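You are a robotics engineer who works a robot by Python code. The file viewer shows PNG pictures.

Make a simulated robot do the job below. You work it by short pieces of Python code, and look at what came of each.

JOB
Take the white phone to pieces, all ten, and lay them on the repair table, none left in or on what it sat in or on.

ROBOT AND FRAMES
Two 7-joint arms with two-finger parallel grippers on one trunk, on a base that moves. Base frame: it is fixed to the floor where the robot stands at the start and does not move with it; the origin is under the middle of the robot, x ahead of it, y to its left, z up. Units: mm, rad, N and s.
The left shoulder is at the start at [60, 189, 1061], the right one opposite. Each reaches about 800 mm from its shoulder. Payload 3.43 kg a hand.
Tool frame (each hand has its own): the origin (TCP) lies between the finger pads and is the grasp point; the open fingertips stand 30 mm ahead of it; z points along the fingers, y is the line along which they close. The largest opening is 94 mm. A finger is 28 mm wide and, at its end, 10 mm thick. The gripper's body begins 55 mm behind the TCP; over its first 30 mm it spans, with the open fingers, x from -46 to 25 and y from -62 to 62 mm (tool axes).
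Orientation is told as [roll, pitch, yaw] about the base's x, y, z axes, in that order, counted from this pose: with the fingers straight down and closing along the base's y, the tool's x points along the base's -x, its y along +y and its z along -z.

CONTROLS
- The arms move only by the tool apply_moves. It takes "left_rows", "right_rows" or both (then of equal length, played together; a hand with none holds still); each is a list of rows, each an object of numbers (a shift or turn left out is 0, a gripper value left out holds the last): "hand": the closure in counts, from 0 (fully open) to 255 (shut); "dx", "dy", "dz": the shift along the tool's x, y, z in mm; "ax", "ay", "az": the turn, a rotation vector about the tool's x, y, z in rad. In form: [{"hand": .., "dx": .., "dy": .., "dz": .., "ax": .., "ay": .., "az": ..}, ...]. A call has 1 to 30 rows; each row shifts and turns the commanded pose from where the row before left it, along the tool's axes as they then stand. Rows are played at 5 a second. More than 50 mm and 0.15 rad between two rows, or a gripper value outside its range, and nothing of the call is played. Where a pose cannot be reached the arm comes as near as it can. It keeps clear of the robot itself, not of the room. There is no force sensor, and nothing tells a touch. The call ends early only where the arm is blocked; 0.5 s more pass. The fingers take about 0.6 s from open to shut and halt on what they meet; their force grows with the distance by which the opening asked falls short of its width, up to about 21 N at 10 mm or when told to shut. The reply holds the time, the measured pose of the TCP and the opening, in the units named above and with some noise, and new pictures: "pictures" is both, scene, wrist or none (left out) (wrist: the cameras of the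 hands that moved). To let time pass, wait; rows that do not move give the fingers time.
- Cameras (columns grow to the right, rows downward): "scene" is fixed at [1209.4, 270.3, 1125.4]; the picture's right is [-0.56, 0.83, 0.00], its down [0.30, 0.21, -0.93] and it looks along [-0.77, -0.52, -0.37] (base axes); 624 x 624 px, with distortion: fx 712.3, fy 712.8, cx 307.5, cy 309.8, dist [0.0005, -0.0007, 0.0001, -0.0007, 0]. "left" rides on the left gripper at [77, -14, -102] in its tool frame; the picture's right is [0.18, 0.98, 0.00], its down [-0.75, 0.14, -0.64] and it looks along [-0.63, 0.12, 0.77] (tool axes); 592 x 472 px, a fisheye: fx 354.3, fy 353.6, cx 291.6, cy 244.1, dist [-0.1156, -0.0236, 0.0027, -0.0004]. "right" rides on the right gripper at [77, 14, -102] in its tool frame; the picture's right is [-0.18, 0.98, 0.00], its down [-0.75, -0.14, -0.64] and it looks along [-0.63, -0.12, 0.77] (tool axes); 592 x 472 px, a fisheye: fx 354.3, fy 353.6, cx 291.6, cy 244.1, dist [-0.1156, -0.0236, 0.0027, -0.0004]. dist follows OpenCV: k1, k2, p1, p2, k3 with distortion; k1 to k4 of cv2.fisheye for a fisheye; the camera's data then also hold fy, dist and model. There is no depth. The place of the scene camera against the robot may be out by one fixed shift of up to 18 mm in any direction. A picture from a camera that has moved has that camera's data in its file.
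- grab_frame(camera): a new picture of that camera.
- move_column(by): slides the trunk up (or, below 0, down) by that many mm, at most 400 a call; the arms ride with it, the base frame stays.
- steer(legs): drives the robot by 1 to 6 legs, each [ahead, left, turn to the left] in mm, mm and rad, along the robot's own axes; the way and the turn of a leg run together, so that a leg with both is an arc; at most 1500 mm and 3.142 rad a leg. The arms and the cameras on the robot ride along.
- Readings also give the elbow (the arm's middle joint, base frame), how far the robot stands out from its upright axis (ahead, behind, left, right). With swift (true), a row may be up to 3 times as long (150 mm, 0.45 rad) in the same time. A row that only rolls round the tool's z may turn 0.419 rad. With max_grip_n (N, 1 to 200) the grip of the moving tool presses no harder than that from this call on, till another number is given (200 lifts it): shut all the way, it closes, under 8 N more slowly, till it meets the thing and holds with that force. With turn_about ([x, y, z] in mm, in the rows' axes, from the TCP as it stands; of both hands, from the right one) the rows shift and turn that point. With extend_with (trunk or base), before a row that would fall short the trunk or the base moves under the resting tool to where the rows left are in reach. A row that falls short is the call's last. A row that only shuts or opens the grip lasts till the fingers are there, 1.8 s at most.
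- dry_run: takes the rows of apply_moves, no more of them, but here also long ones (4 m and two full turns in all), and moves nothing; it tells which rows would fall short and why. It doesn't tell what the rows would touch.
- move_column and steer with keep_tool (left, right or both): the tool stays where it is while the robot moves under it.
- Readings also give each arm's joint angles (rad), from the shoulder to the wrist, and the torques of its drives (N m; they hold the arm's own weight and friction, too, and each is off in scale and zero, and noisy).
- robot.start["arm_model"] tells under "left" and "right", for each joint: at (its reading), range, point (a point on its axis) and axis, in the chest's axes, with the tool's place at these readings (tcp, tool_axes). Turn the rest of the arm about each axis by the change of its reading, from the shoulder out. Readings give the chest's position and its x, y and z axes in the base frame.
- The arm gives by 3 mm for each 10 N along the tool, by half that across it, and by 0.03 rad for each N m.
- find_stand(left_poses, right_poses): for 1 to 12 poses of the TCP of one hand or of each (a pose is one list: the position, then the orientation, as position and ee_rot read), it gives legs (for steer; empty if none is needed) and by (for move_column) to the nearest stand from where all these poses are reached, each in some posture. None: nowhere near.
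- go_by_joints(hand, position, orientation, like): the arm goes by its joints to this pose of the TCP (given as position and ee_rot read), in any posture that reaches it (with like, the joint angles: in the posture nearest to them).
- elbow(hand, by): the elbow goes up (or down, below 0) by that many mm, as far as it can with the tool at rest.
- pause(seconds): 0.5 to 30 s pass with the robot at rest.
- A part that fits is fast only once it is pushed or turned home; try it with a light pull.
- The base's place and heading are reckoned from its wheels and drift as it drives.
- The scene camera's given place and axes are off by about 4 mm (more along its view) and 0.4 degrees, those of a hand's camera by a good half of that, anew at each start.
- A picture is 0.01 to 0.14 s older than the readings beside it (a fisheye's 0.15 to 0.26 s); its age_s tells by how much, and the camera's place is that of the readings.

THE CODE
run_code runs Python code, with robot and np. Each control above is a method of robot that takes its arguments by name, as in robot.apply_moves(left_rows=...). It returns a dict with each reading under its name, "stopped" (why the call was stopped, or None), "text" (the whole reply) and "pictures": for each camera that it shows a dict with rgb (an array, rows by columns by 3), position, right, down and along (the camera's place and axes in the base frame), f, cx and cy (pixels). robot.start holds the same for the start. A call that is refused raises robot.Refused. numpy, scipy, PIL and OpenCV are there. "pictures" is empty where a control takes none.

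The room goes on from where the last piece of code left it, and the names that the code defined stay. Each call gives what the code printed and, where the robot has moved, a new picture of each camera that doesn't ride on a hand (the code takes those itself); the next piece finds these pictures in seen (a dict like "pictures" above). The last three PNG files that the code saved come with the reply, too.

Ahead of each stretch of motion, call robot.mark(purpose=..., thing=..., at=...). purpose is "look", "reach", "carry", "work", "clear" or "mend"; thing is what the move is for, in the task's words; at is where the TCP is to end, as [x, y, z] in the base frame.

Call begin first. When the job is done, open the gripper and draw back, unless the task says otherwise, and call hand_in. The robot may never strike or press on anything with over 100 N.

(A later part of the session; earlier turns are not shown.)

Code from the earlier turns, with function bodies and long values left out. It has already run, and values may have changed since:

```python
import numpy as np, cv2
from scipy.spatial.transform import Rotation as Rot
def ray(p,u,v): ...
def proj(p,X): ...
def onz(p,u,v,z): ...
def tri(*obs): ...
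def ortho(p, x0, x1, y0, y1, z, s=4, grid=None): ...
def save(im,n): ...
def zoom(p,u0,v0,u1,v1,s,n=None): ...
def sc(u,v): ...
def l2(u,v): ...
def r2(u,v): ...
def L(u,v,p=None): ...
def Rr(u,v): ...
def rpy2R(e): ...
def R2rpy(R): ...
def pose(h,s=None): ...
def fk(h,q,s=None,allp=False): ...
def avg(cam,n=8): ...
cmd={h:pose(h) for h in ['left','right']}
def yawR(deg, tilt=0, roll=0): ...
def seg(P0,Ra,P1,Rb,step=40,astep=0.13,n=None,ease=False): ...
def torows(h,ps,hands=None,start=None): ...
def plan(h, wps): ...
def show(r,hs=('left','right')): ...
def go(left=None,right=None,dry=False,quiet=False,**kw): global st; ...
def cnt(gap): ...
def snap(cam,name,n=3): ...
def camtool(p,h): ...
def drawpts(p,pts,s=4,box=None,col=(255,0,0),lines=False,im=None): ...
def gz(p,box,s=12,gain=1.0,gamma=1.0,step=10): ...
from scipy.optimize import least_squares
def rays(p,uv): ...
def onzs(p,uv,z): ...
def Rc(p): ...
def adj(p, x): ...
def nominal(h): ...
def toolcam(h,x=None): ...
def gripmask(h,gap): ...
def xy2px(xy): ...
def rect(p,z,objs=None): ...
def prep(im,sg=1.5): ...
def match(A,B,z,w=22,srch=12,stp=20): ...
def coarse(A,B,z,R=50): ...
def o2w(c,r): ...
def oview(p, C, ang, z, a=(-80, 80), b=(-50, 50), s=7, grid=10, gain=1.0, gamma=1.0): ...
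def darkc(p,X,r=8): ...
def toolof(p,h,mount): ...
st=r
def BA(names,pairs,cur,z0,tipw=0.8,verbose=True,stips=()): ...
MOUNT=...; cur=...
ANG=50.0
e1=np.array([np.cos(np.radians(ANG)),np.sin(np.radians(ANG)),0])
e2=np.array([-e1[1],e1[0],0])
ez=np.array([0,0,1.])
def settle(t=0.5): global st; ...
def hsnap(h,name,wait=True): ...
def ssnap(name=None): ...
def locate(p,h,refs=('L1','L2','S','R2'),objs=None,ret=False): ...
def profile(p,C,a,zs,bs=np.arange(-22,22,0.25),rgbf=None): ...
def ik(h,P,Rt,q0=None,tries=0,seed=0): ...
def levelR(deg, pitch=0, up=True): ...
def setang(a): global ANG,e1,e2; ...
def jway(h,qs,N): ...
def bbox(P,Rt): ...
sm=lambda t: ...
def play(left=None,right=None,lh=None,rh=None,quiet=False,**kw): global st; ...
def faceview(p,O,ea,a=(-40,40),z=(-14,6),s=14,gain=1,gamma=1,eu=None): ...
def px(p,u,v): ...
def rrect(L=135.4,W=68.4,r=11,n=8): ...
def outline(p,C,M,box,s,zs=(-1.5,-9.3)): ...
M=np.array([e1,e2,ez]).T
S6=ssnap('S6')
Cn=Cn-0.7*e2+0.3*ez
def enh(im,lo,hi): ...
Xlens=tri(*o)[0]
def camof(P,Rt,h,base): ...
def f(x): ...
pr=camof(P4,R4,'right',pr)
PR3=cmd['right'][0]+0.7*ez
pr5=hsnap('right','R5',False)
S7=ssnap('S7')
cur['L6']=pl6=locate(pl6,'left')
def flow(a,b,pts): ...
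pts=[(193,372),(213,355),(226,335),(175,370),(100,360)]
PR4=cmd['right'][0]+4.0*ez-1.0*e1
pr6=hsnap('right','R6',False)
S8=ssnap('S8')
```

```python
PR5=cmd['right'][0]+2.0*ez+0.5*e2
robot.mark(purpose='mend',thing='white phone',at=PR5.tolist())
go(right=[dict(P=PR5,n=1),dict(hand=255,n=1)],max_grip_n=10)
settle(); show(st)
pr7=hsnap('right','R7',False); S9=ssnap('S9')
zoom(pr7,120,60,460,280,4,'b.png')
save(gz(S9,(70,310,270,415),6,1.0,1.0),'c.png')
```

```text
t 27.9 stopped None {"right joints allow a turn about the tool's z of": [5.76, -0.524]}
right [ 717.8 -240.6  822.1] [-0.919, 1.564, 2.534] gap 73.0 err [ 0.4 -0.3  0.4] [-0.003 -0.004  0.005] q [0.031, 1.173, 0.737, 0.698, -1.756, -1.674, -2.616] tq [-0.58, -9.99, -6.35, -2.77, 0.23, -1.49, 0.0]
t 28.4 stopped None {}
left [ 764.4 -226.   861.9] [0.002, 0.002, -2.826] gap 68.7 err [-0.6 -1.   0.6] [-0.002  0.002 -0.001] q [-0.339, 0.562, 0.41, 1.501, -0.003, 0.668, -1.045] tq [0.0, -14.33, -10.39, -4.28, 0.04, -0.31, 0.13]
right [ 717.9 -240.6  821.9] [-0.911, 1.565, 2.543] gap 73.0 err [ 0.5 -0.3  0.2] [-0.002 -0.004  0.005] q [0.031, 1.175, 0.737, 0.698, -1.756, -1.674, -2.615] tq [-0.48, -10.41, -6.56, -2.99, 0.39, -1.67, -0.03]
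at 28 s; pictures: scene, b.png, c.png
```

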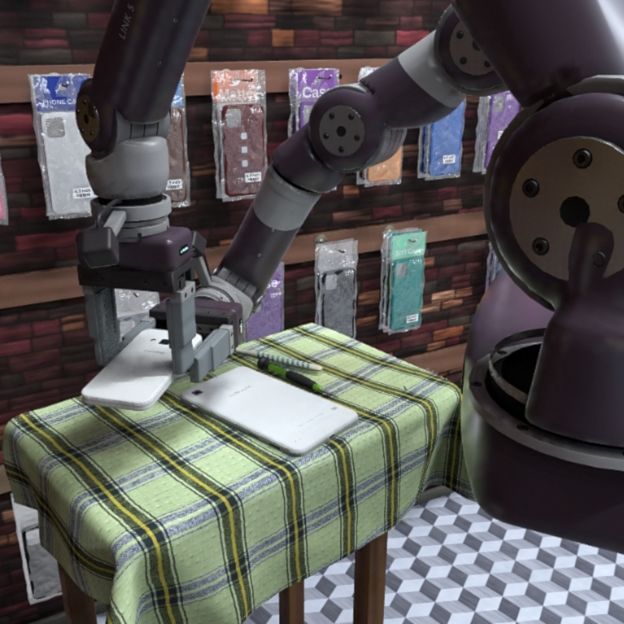

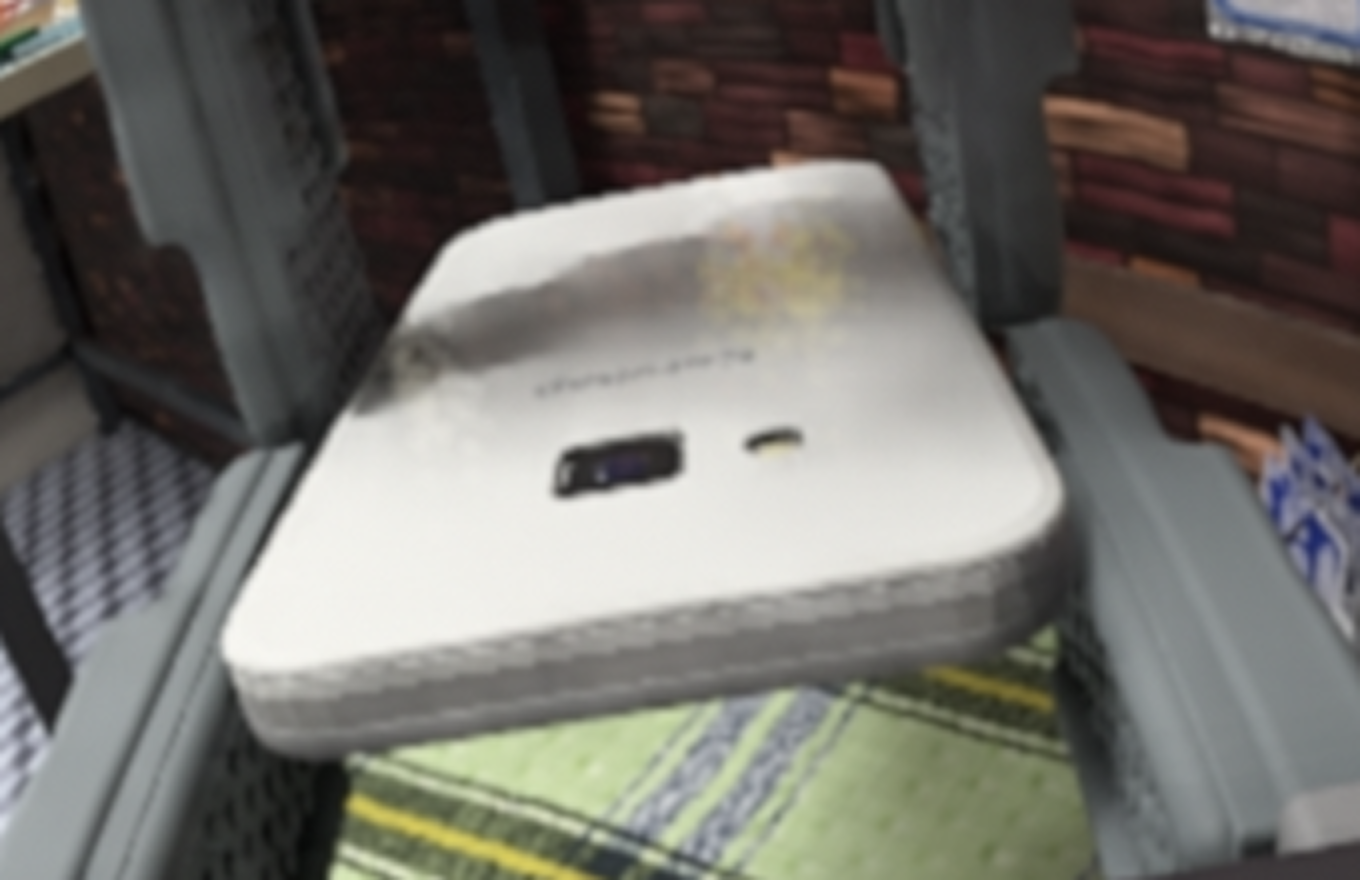

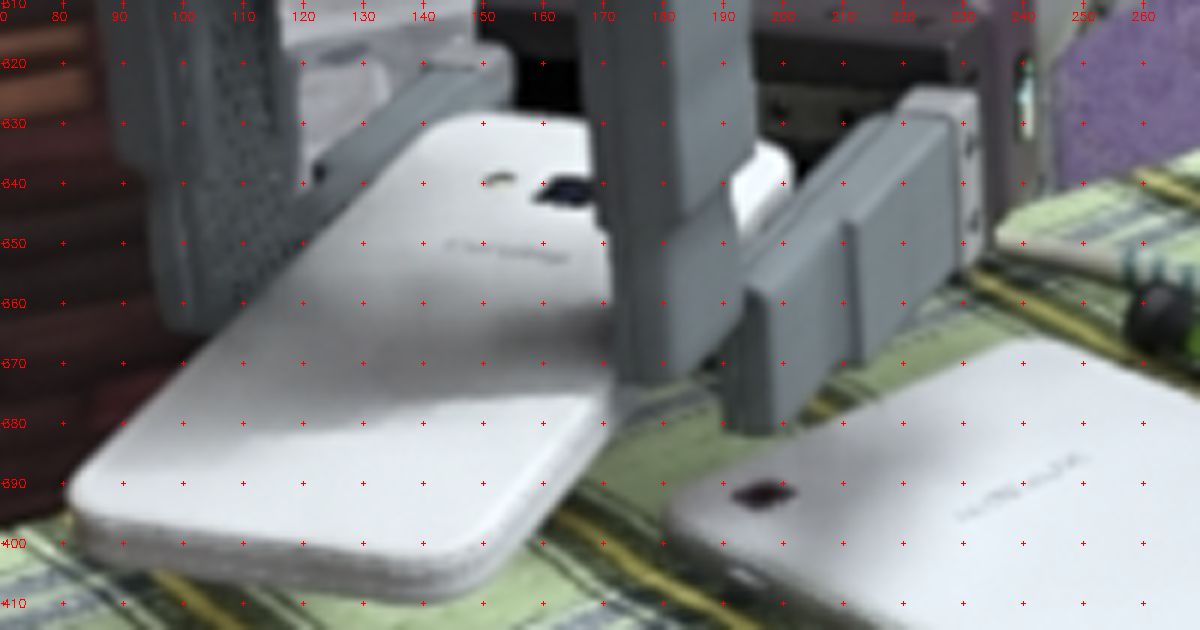

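```python
go(right=[dict(hand=255,n=1)],max_grip_n=21,quiet=True)
offL=np.array([-0.5,-0.9,0.0])   # true - commanded
Rl=yawR(ANG-180,tilt=-4.05)
tip=Cn+3*e1+[0,0,-0.8-5.0]
GL2=tip-30*Rl[:,2]-offL
robot.mark(purpose='mend',thing='back cover of the white phone',at=GL2.tolist())
go(left=[dict(hand=cnt(76),n=1),dict(n=1),dict(P=GL2,R=Rl,n=2)])
settle(); show(st)
pl=hsnap('left','L7',False); cur['L7']=pl=locate(pl,'left')
pr8=hsnap('right','R8',False); S10=ssnap('S10')
zoom(pr8,120,60,460,280,4,'b.png')
save(gz(S10,(70,310,270,415),6,1.0,1.0),'c.png')
print(darkc(pr7,Xlens+[0,0,3],22)[1:],darkc(pr8,Xlens+[0,0,3],22)[1:])
```

```text
t 30.5 stopped None {"left joints allow a turn about the tool's z of": [1.745, -4.189]}
left [ 769.  -224.1  858.5] [0.002, -0.071, -2.826] gap 75.9 err [-1.  -0.7  0.5] [-0.002 -0.    -0.001] q [-0.298, 0.536, 0.435, 1.534, 0.11, 0.604, -1.18] tq [0.36, -12.85, -9.6, -3.66, 0.03, -0.02, 0.13]
t 31.0 stopped None {}
left [ 769.1 -224.2  858.7] [0.002, -0.071, -2.826] gap 75.9 err [-0.9 -0.8  0.7] [-0.002 -0.    -0.001] q [-0.298, 0.536, 0.435, 1.534, 0.108, 0.606, -1.178] tq [0.24, -13.05, -9.4, -3.39, 0.05, -0.06, 0.08]
right [ 718.7 -239.7  820.9] [0.432, 1.565, -2.397] gap 72.8 err [ 1.3  0.6 -0.8] [-0.002 -0.005 -0.002] q [0.031, 1.175, 0.74, 0.696, -1.756, -1.674, -2.625] tq [-0.03, -10.88, -7.18, -3.52, 0.9, -1.92, 0.03]
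located 71 res 0.08 corr [-0.6  0.6  0.1] TCP [ 769.16 -224.37  858.15] -cmd [-0.82 -0.97  0.13] [-0.0042 -0.0008 -0.0002]
(np.float64(274.6603511331287), np.float64(175.56357778925937)) (np.float64(274.6149800261871), np.float64(175.59034899152806))
at 31 s; pictures: scene, b.png, c.png
```

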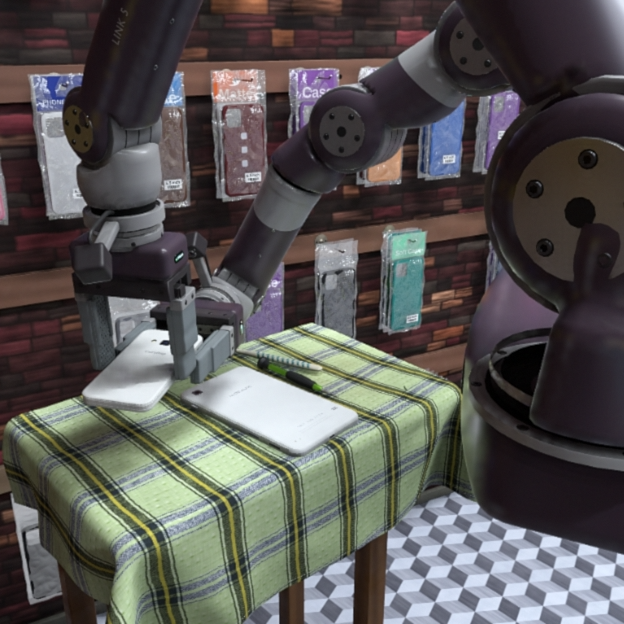

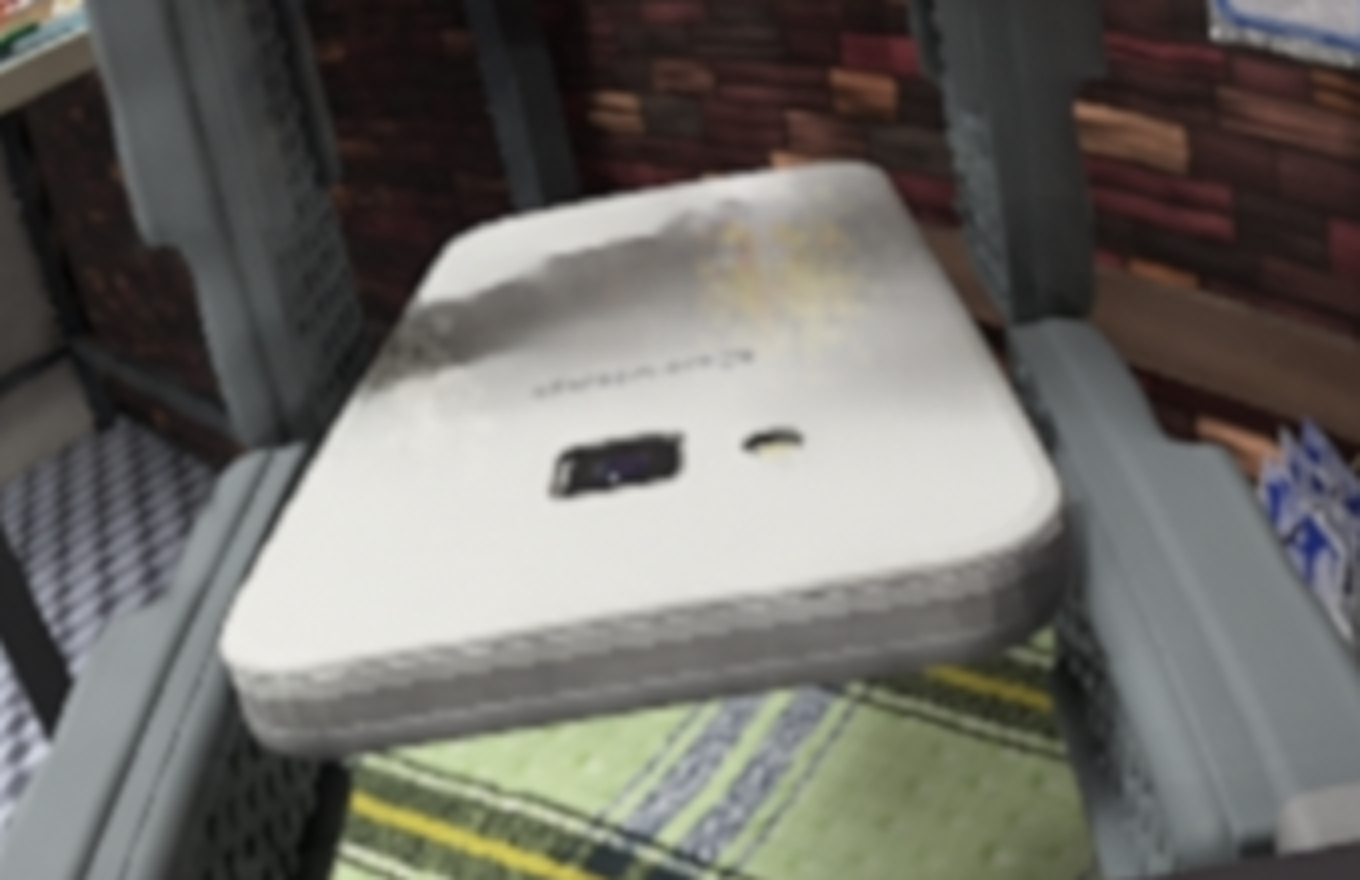

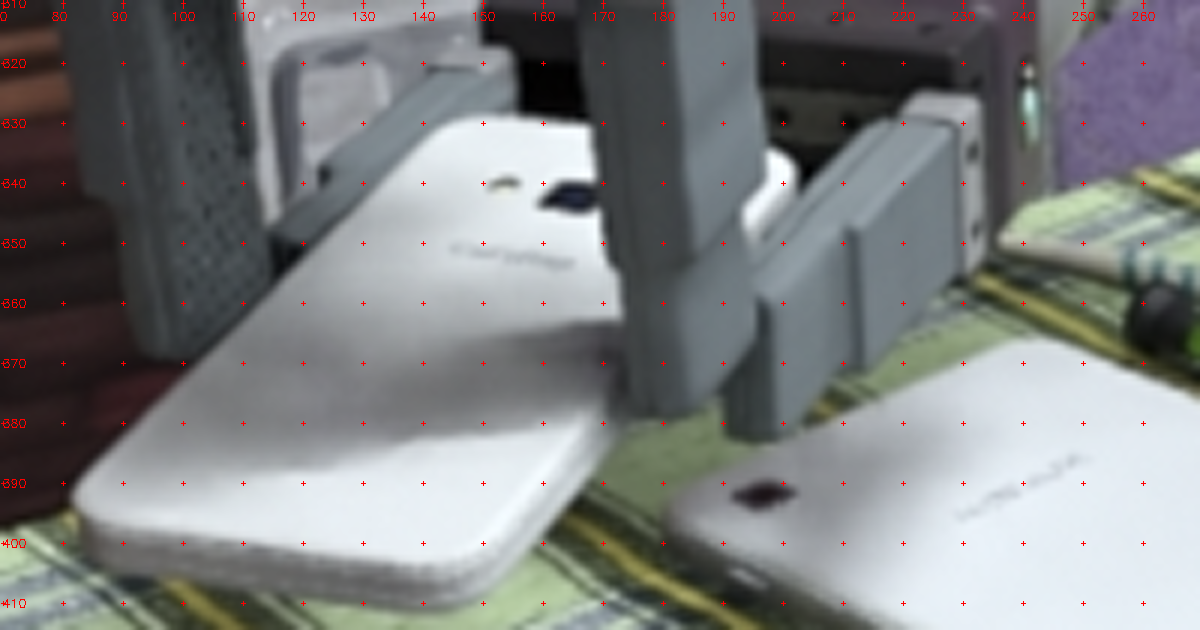

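```python
Xl2=tri(darkc(pl,Xlens+[0,0,2],16),(S10,164.6+1.0,342.3))
print(Xl2, darkc(pl,Xlens+[0,0,2],16)[1:])
# shift of the phone's bottom end in the scene picture
print(flow(S9,S10,[(84,392),(145,404),(153,339),(145,332)])-[(84,392),(145,404),(153,339),(145,332)])
GL3=cmd['left'][0]-0.9*ez+1.3*e2
go(left=[dict(P=GL3,n=1),dict(hand=255,n=1)],max_grip_n=21)
settle(); show(st)
pl=hsnap('left','L8',False); cur['L8']=pl=locate(pl,'left')
S11=ssnap('S11'); pr9=hsnap('right','R9',False)
save(gz(S11,(70,310,270,415),6,1.0,1.0),'c.png'); zoom(pr9,120,60,460,280,4,'b.png');
```

```text
(array([ 723.8, -237. ,  835.7]), array([0.1, 0.1])) (np.float64(270.8612914548399), np.float64(263.7541163283099))
[[1.05765533 0.87786865]
 [1.34254456 1.40820312]
 [0.78669739 0.72067261]
 [0.44868469 0.54443359]]
t 32.1 stopped None {"left joints allow a turn about the tool's z of": [1.745, -4.189]}
left [ 769.4 -222.1  858.1] [0.002, -0.069, -2.824] gap 68.5 err [-0.2  0.1  1. ] [-0.002  0.002 -0.003] q [-0.3, 0.534, 0.436, 1.536, 0.108, 0.602, -1.173] tq [-0.39, -13.05, -9.1, -2.91, 0.14, 0.23, 0.12]
t 32.6 stopped None {}
left [ 769.4 -222.1  858.1] [0.002, -0.069, -2.824] gap 68.5 err [-0.2  0.1  1. ] [-0.002  0.002 -0.003] q [-0.3, 0.534, 0.436, 1.536, 0.108, 0.602, -1.173] tq [-0.5, -12.91, -9.05, -2.45, 0.17, 0.24, 0.05]
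right [ 718.4 -239.5  820.9] [0.79, 1.568, -2.035] gap 72.8 err [ 1.   0.8 -0.8] [ 0.002 -0.002 -0.002] q [0.033, 1.176, 0.738, 0.696, -1.758, -1.676, -2.625] tq [-0.11, -11.02, -7.41, -3.81, 1.19, -1.55, 0.06]
located 78 res 0.09 corr [-0.4  0.1  0.2] TCP [ 768.65 -223.41  857.6 ] -cmd [-0.93 -1.25  0.48] [-0.0035 -0.0019  0.0016]
at 33 s; pictures: scene, c.png, b.png
```

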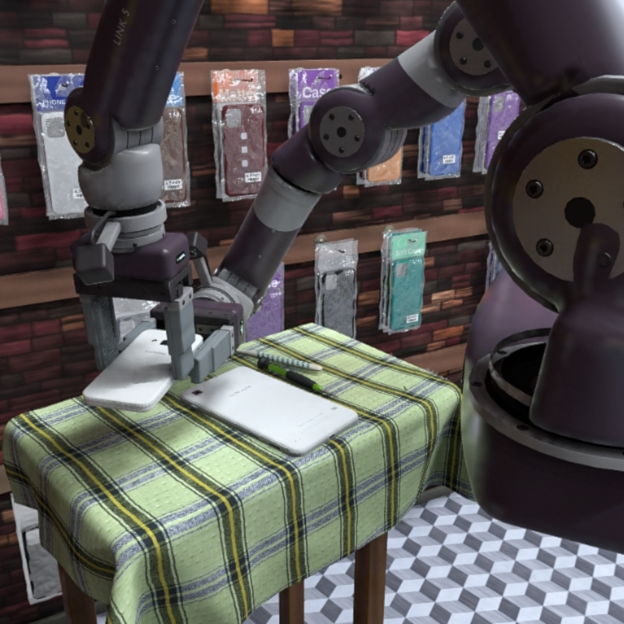

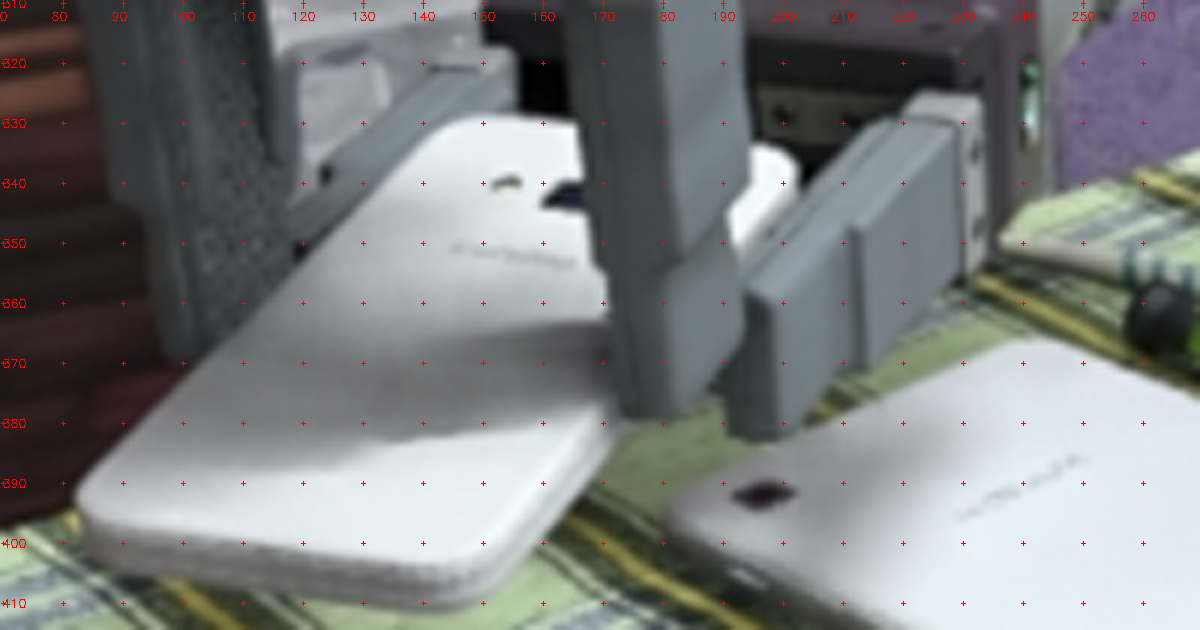

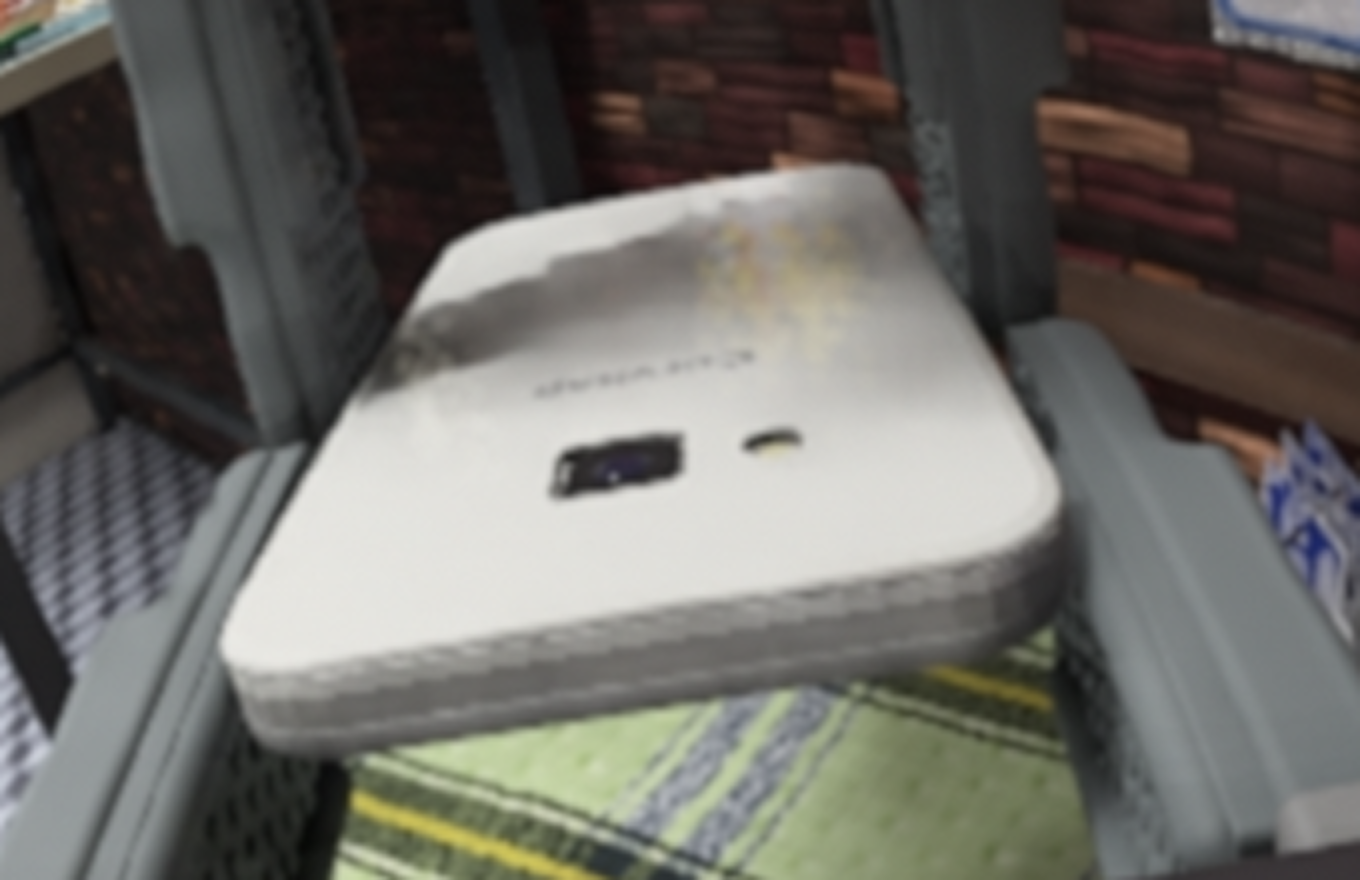

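```python
PLt,RLt=toolof(cur['L8'],'left',MOUNT['left'])
tipc_cmd=cmd['left'][0]+30*cmd['left'][1][:,2]
Rv=yawR(ANG-180); GL4=tipc_cmd+15*ez+30*ez
offL=np.array([-0.85,-1.05,0.2])
Cp=GL4+offL-25.15*ez-2.2*e1; print('phone top centre',Cp)
Rr_=levelR(ANG,pitch=-5.5); offR=np.array([0.1,-0.4,-2.6])
Tc=Cp+10*e1-7.3*ez
PR6=Tc-14*Rr_[:,0]-30*Rr_[:,2]-offR; print(PR6,cmd['right'][0])
robot.mark(purpose='reach',thing='rim of the white phone',at=PR6.tolist())
go(right=[dict(hand=cnt(78),n=1),dict(n=1),dict(n=2),dict(P=PR6-5*ez,R=Rr_,n=4,ease=True),dict(P=PR6-0.5*ez,n=2)],
   left=[dict(n=2),dict(P=GL4,R=Rv,n=3,ease=True)])
settle(); show(st)
pl=hsnap('left','L9',False); cur['L9']=pl=locate(pl,'left')
S12=ssnap('S12'); pr10=hsnap('right','R10',False)
save(gz(S12,(70,300,270,405),6,1.0,1.0),'c.png'); zoom(pr10,120,80,460,300,4,'b.png');zoom(pl,120,100,460,320,4,'a.png');
```

```text
phone top centre [ 764.62086522 -224.54442174  847.25      ]
[ 746.90725534 -229.86743051  825.73908065] [ 717.38537079 -240.26063842  821.7       ]
t 35.8 stopped None {"left joints allow a turn about the tool's z of": [1.92, -4.014], "right joints allow a turn about the tool's z of": [5.76, -0.524]}
left [ 766.4 -222.3  872.9] [-0.001, -0.004, -2.826] gap 68.5 err [-1.2  0.5  0.7] [ 0.001 -0.004 -0.001] q [-0.337, 0.531, 0.405, 1.52, 0.005, 0.682, -1.056] tq [0.22, -13.72, -9.92, -3.51, 0.05, 0.07, 0.02]
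right [ 747.  -228.9  825.7] [3.112, 1.478, 0.285] gap 77.5 err [0.1 1.  0.5] [ 0.001 -0.003 -0.003] q [-0.038, 1.215, 0.738, 0.684, -1.655, -1.721, -2.641] tq [0.01, -10.48, -6.63, -3.42, 0.67, -1.46, 0.03]
t 36.3 stopped None {}
left [ 766.4 -222.3  872.9] [-0.001, -0.004, -2.826] gap 68.5 err [-1.2  0.5  0.7] [ 0.001 -0.004 -0.001] q [-0.337, 0.532, 0.405, 1.518, 0.007, 0.684, -1.056] tq [0.25, -13.83, -10.1, -3.7, 0.02, -0.02, 0.09]
right [ 747.  -228.9  825.7] [3.112, 1.48, 0.285] gap 77.5 err [0.1 1.  0.5] [ 0.001 -0.005 -0.003] q [-0.038, 1.215, 0.738, 0.684, -1.655, -1.721, -2.641] tq [-0.09, -10.48, -6.74, -3.45, 0.68, -1.48, 0.04]
located 56 res 0.08 corr [-0.3  0.3 -0.4] TCP [ 765.22 -223.06  872.1 ] -cmd [-2.34 -0.24 -0.1 ] [-0.0027  0.004   0.0005]
at 36 s; pictures: scene, c.png, b.png, a.png
```

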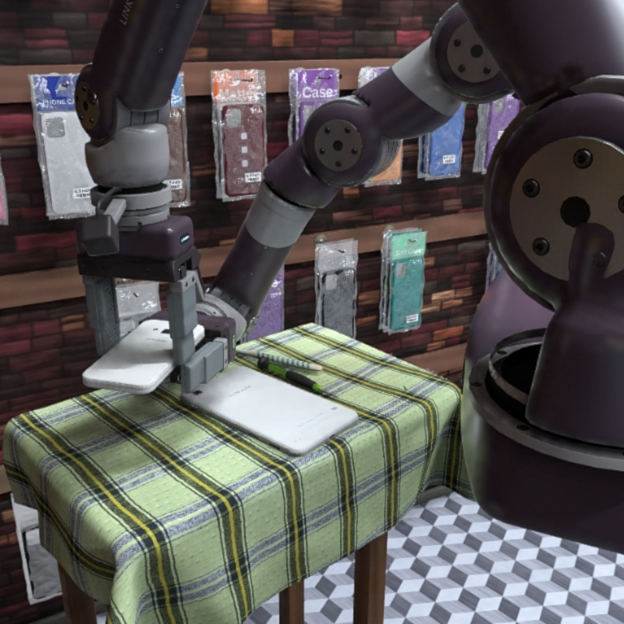

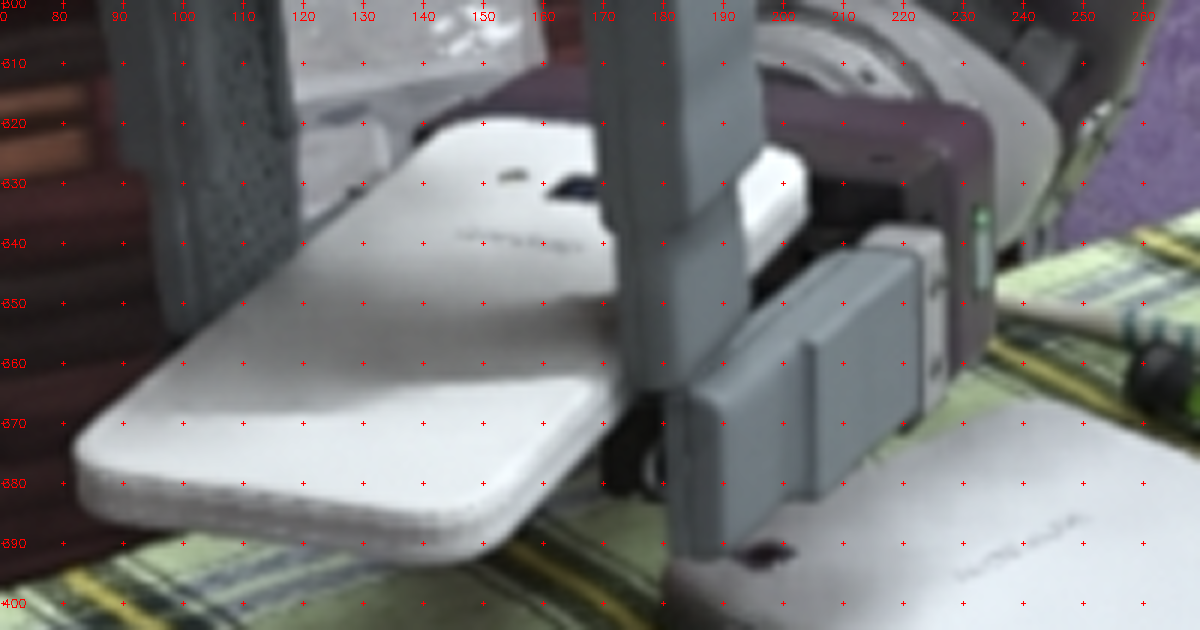

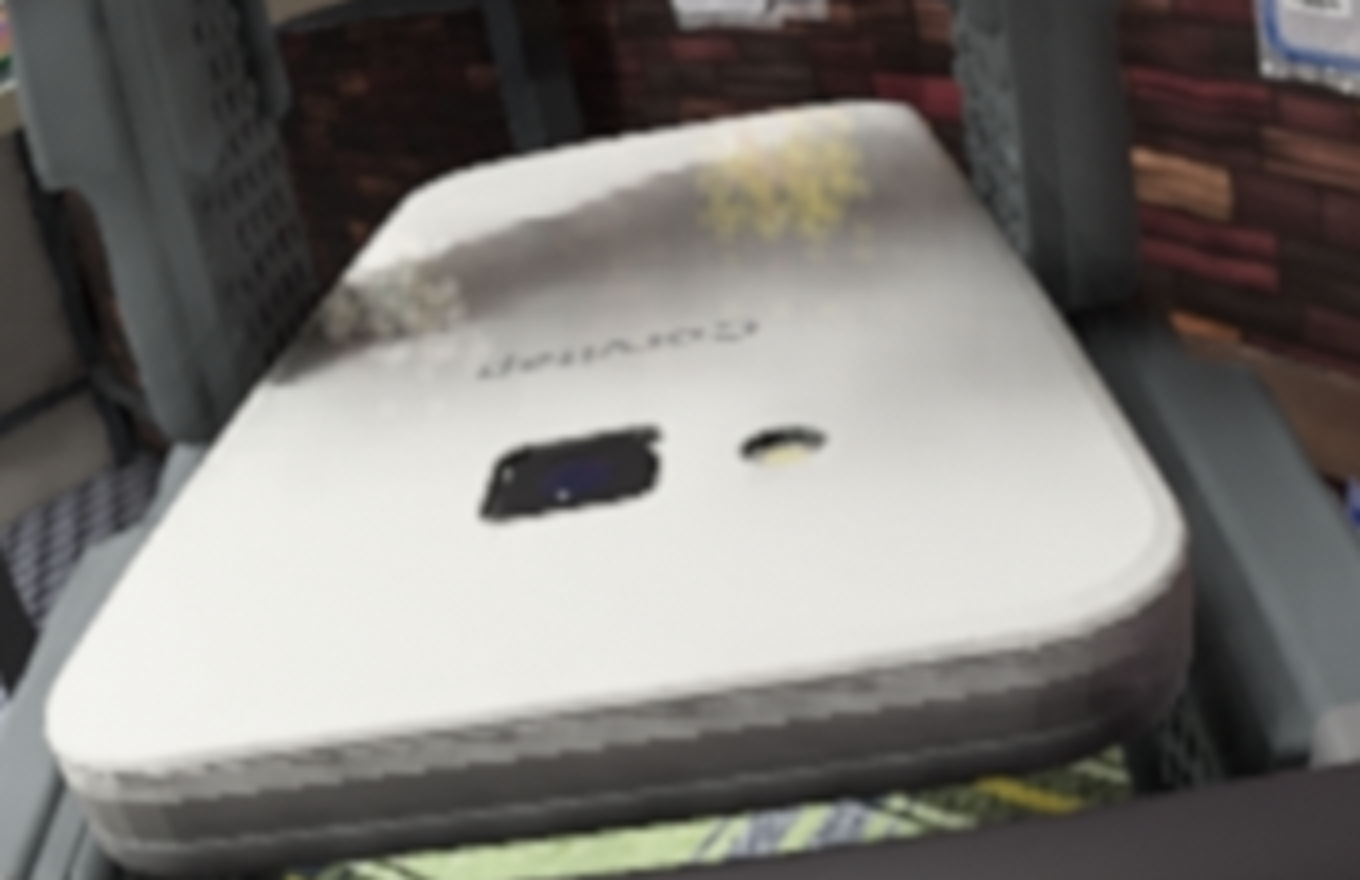

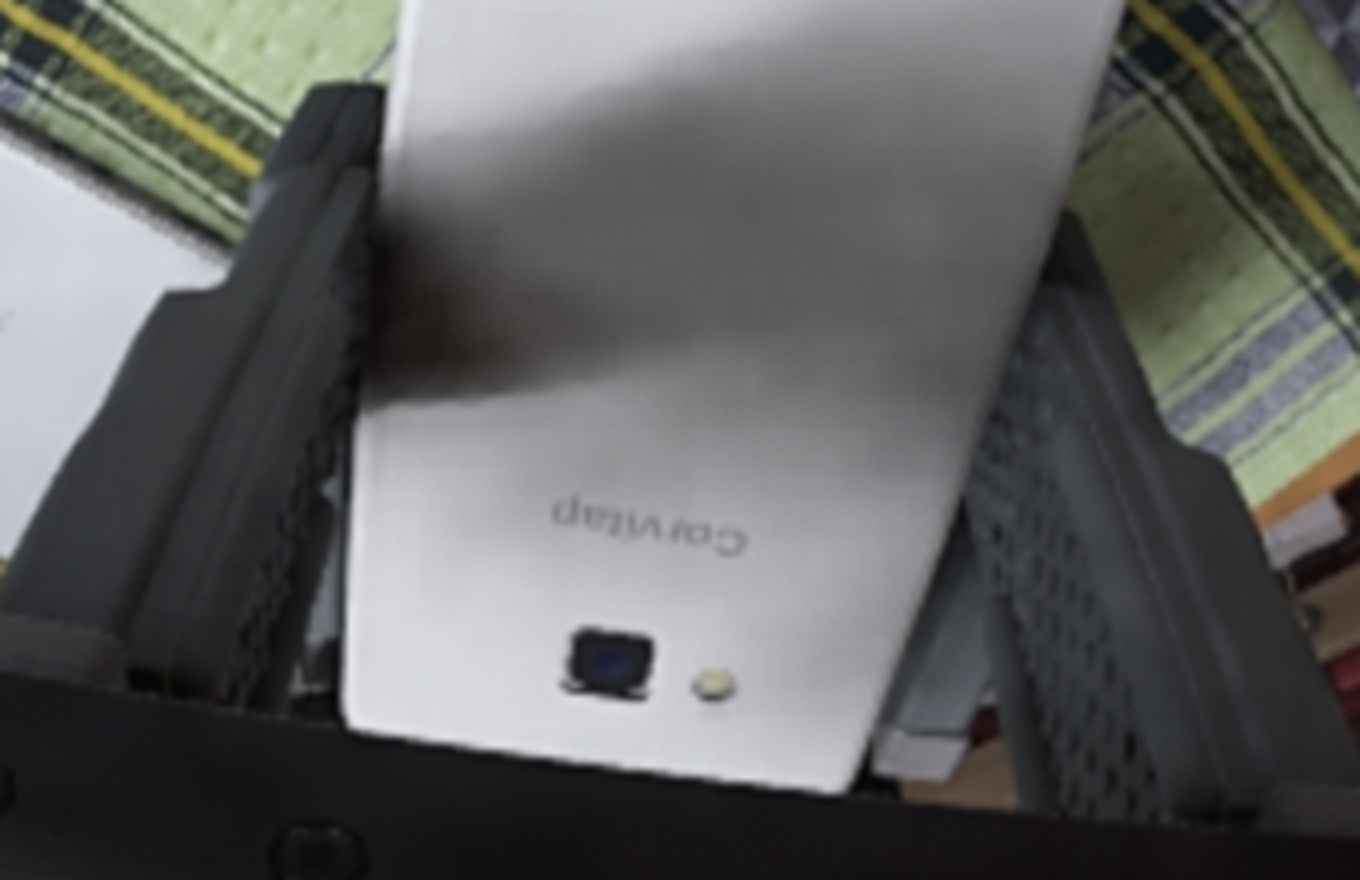

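```python
save(np.hstack([gz(S12,(165,350,205,400),14,1.3,0.7,5),gz(pr10,(145,175,185,225),14,1.3,0.7,5)]),'a.png')
PLt,RLt=toolof(pl,'left',MOUNT['left'])
ul=darkc(pl,PLt-25*ez-45*e1,17)[1:]; ur=darkc(pr10,PLt-25*ez-45*e1,30)[1:]; print(ul,ur)
print(tri((pl,*ul),(pr10,*ur)), onz(pl,*ul,PLt[2]-25.15))
PRt,RRt=toolof(pr10,'right',MOUNT['right']); print(PRt,PRt-cmd['right'][0])
Tn=np.array([(12.9,-39.6,30),(-12.9,-39.6,30)])
print(proj(S12,Tn@RRt.T+PRt),proj(S12,np.array([(12.9,-35.1,30),(12.9,35.1,30)])@RLt.T+PLt))
```

```text
(np.float64(272.07167933428195), np.float64(265.44540181896554)) (np.float64(262.86109924702606), np.float64(198.10097720513795))
(array([ 723. , -235.9,  848.9]), array([0.6, 0.6])) [ 721.05737313 -236.12207269  846.95212377]
[ 747.18607688 -229.75745426  824.94621397] [ 0.27882154  0.10997624 -0.29286667]
[[179.35233543 363.92694356]
 [179.98822204 389.45036984]] [[174.00784149 363.45531815]
 [106.4077195  355.50824908]]
at 36 s; pictures: a.png
```

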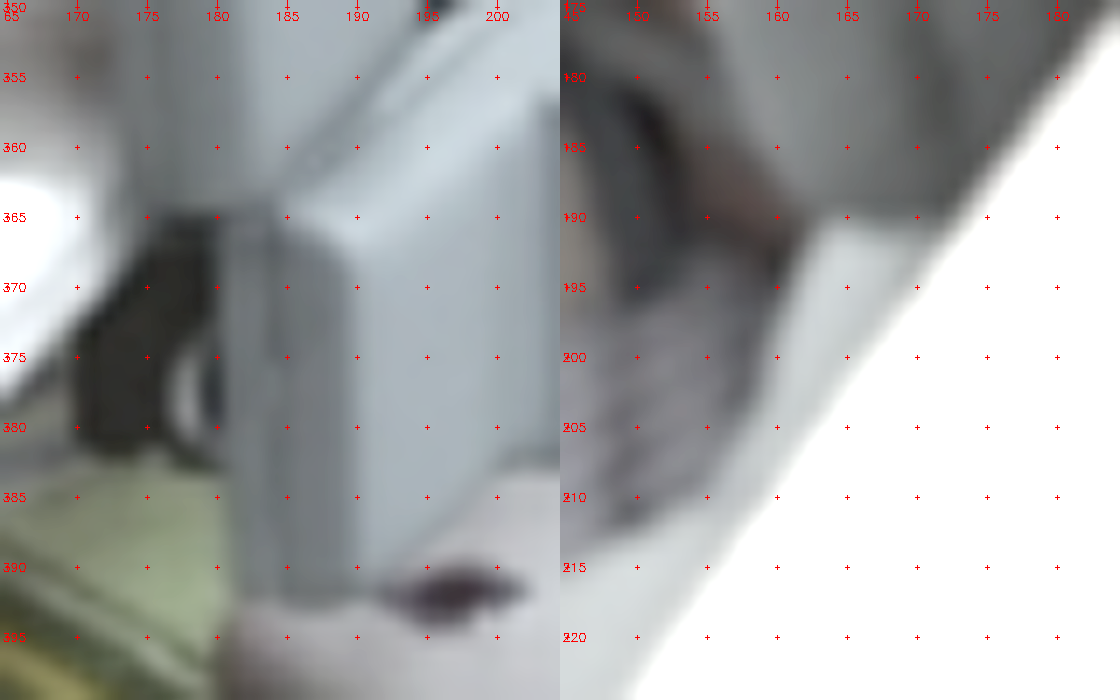

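```python
Tl=np.array([(12.9,-35.1,30)])
def f(x):
    P=PRt+x[:3]; Rt=Rot.from_rotvec(x[3:6]).as_matrix()@RRt; c=camof(P,Rt,'right',pr10)
    PL=PLt+x[9:12]; cl=camof(PL,RLt,'left',pl); X=x[6:9]
    return np.r_[(proj(c,X)-ur)/0.8,(proj(cl,X)-ul)/0.6,(proj(S12,Tn@Rt.T+P)-[(180.2,366.2),(181.6,392.3)]).ravel()/0.4,
                 (proj(S12,Tl@RLt.T+PL)[0,1]-364.5)/0.4,((PL[2]-X[2])-25.15)/0.5,x[:3]/1.5,x[3:6]/0.003,x[9:12]/0.4]
x0=np.zeros(12); x0[6:9]=[721,-236,847]
s=least_squares(f,x0,x_scale=[1,1,1,.003,.003,.003,1,1,1,1,1,1]); print(s.x.round(3),s.fun.round(1))
P4=PRt+s.x[:3]; R4=Rot.from_rotvec(s.x[3:6]).as_matrix()@RRt; prx=camof(P4,R4,'right',pr10)
Cn=s.x[6:9]+43*e1-0.7*e2+0.3*ez
print('phone',Cn,'tip top corner in phone frame',M.T@(P4+R4@[14,0,30]-Cn),'pad start',M.T@(P4+R4@[14,0,10]-Cn),'left tips',M.T@(PLt+s.x[9:12]+RLt@[0,0,30]-Cn))
save(outline(prx,Cn,M,(120,80,460,310),4,zs=(-3.5,-9.3,-7.2)),'b.png')
save(outline(S12,Cn,M,(70,300,230,405),8,zs=(-3.5,-9.3,-7.2)),'c.png')
```

```text
[-4.40000e-01  9.75000e-01 -2.58200e+00  0.00000e+00  0.00000e+00
 -0.00000e+00  7.21696e+02 -2.35991e+02  8.46828e+02  3.09000e-01
  5.30000e-02 -3.98000e-01] [-0.1  0.2  0.2 -0.2  1.   0.7 -0.9 -0.9 -1.3 -0.5 -0.3  0.7 -1.7  0.1
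  0.  -0.1  0.8  0.1 -1. ]
phone [ 762.80821539 -223.36882139  847.1280308 ] tip top corner in phone frame [11.63901185 -0.11461178 -8.06850052] pad start [-8.27647772 -0.13979831 -9.90497569] left tips [ 2.56128784 -0.53475125 -5.4232263 ]
at 36 s; pictures: b.png, c.png
```

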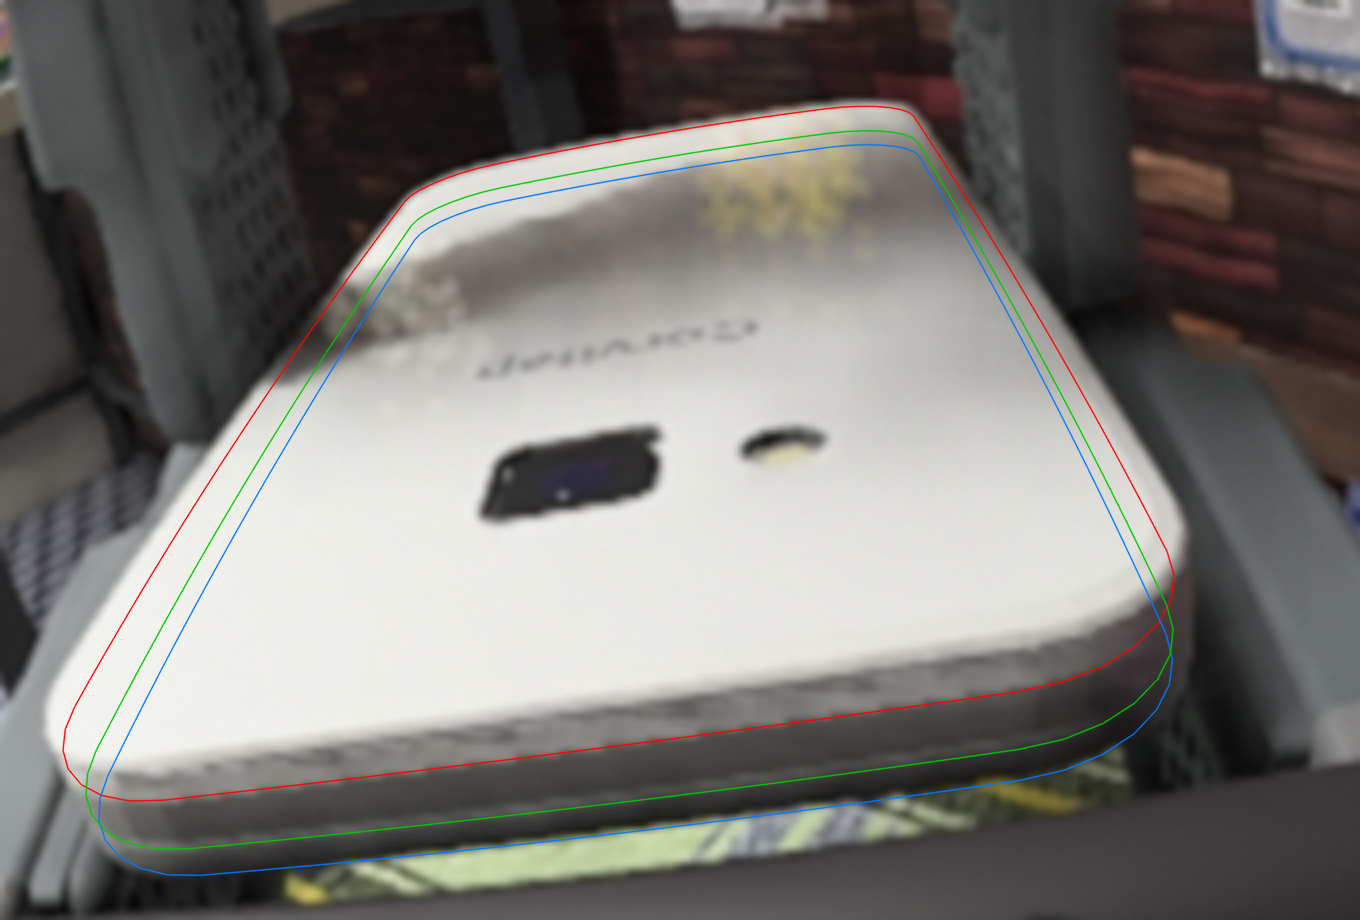

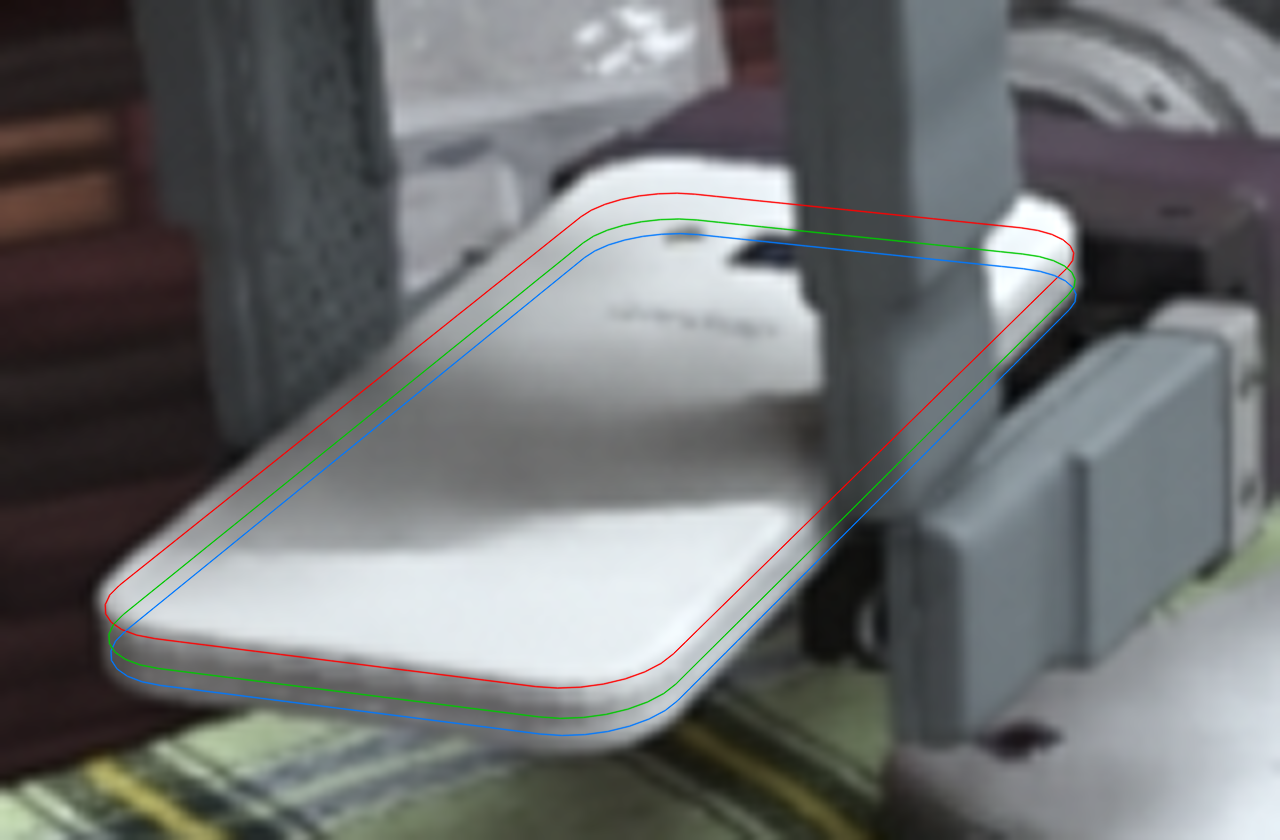

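```python
robot.mark(purpose='reach',thing='rim of the white phone',at=(cmd['right'][0]+0.3*ez).tolist())
go(right=[dict(P=cmd['right'][0]+0.3*ez,n=1),dict(hand=255,n=1)],max_grip_n=21)
settle(); show(st); tq0={h:np.array(st[h+'_joint torques']) for h in('left','right')}
S13=ssnap('S13'); pr11=hsnap('right','R11',False)
print(darkc(pr11,s.x[6:9],30)[1:],ur)
save(gz(S13,(70,300,270,405),6,1.0,1.0),'c.png'); zoom(pr11,120,80,460,300,4,'b.png');
```

```text
t 37.4 stopped None {"right joints allow a turn about the tool's z of": [5.76, -0.524]}
right [ 746.7 -228.9  825.8] [3.142, 1.479, 0.314] gap 68.1 err [-0.2  1.   0.3] [-0.001 -0.004 -0.   ] q [-0.037, 1.215, 0.738, 0.684, -1.653, -1.723, -2.639] tq [-0.41, -10.23, -6.44, -3.19, 0.59, -1.75, 0.02]
t 37.9 stopped None {}
left [ 766.5 -222.   873. ] [-0.003, -0.004, -2.826] gap 68.5 err [-1.1  0.8  0.8] [ 0.003 -0.004 -0.001] q [-0.335, 0.532, 0.405, 1.518, 0.007, 0.686, -1.058] tq [0.31, -14.21, -10.43, -4.29, 0.2, -0.49, 0.06]
right [ 746.7 -228.9  825.7] [-3.14, 1.478, 0.319] gap 68.1 err [-0.2  1.   0.2] [ 0.003 -0.003  0.   ] q [-0.037, 1.215, 0.738, 0.684, -1.655, -1.723, -2.639] tq [-0.55, -9.92, -6.69, -3.51, 0.52, -1.91, 0.04]
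(np.float64(261.91474302952685), np.float64(197.32426865828225)) (np.float64(262.86109924702606), np.float64(198.10097720513795))
at 38 s; pictures: scene, c.png, b.png
```

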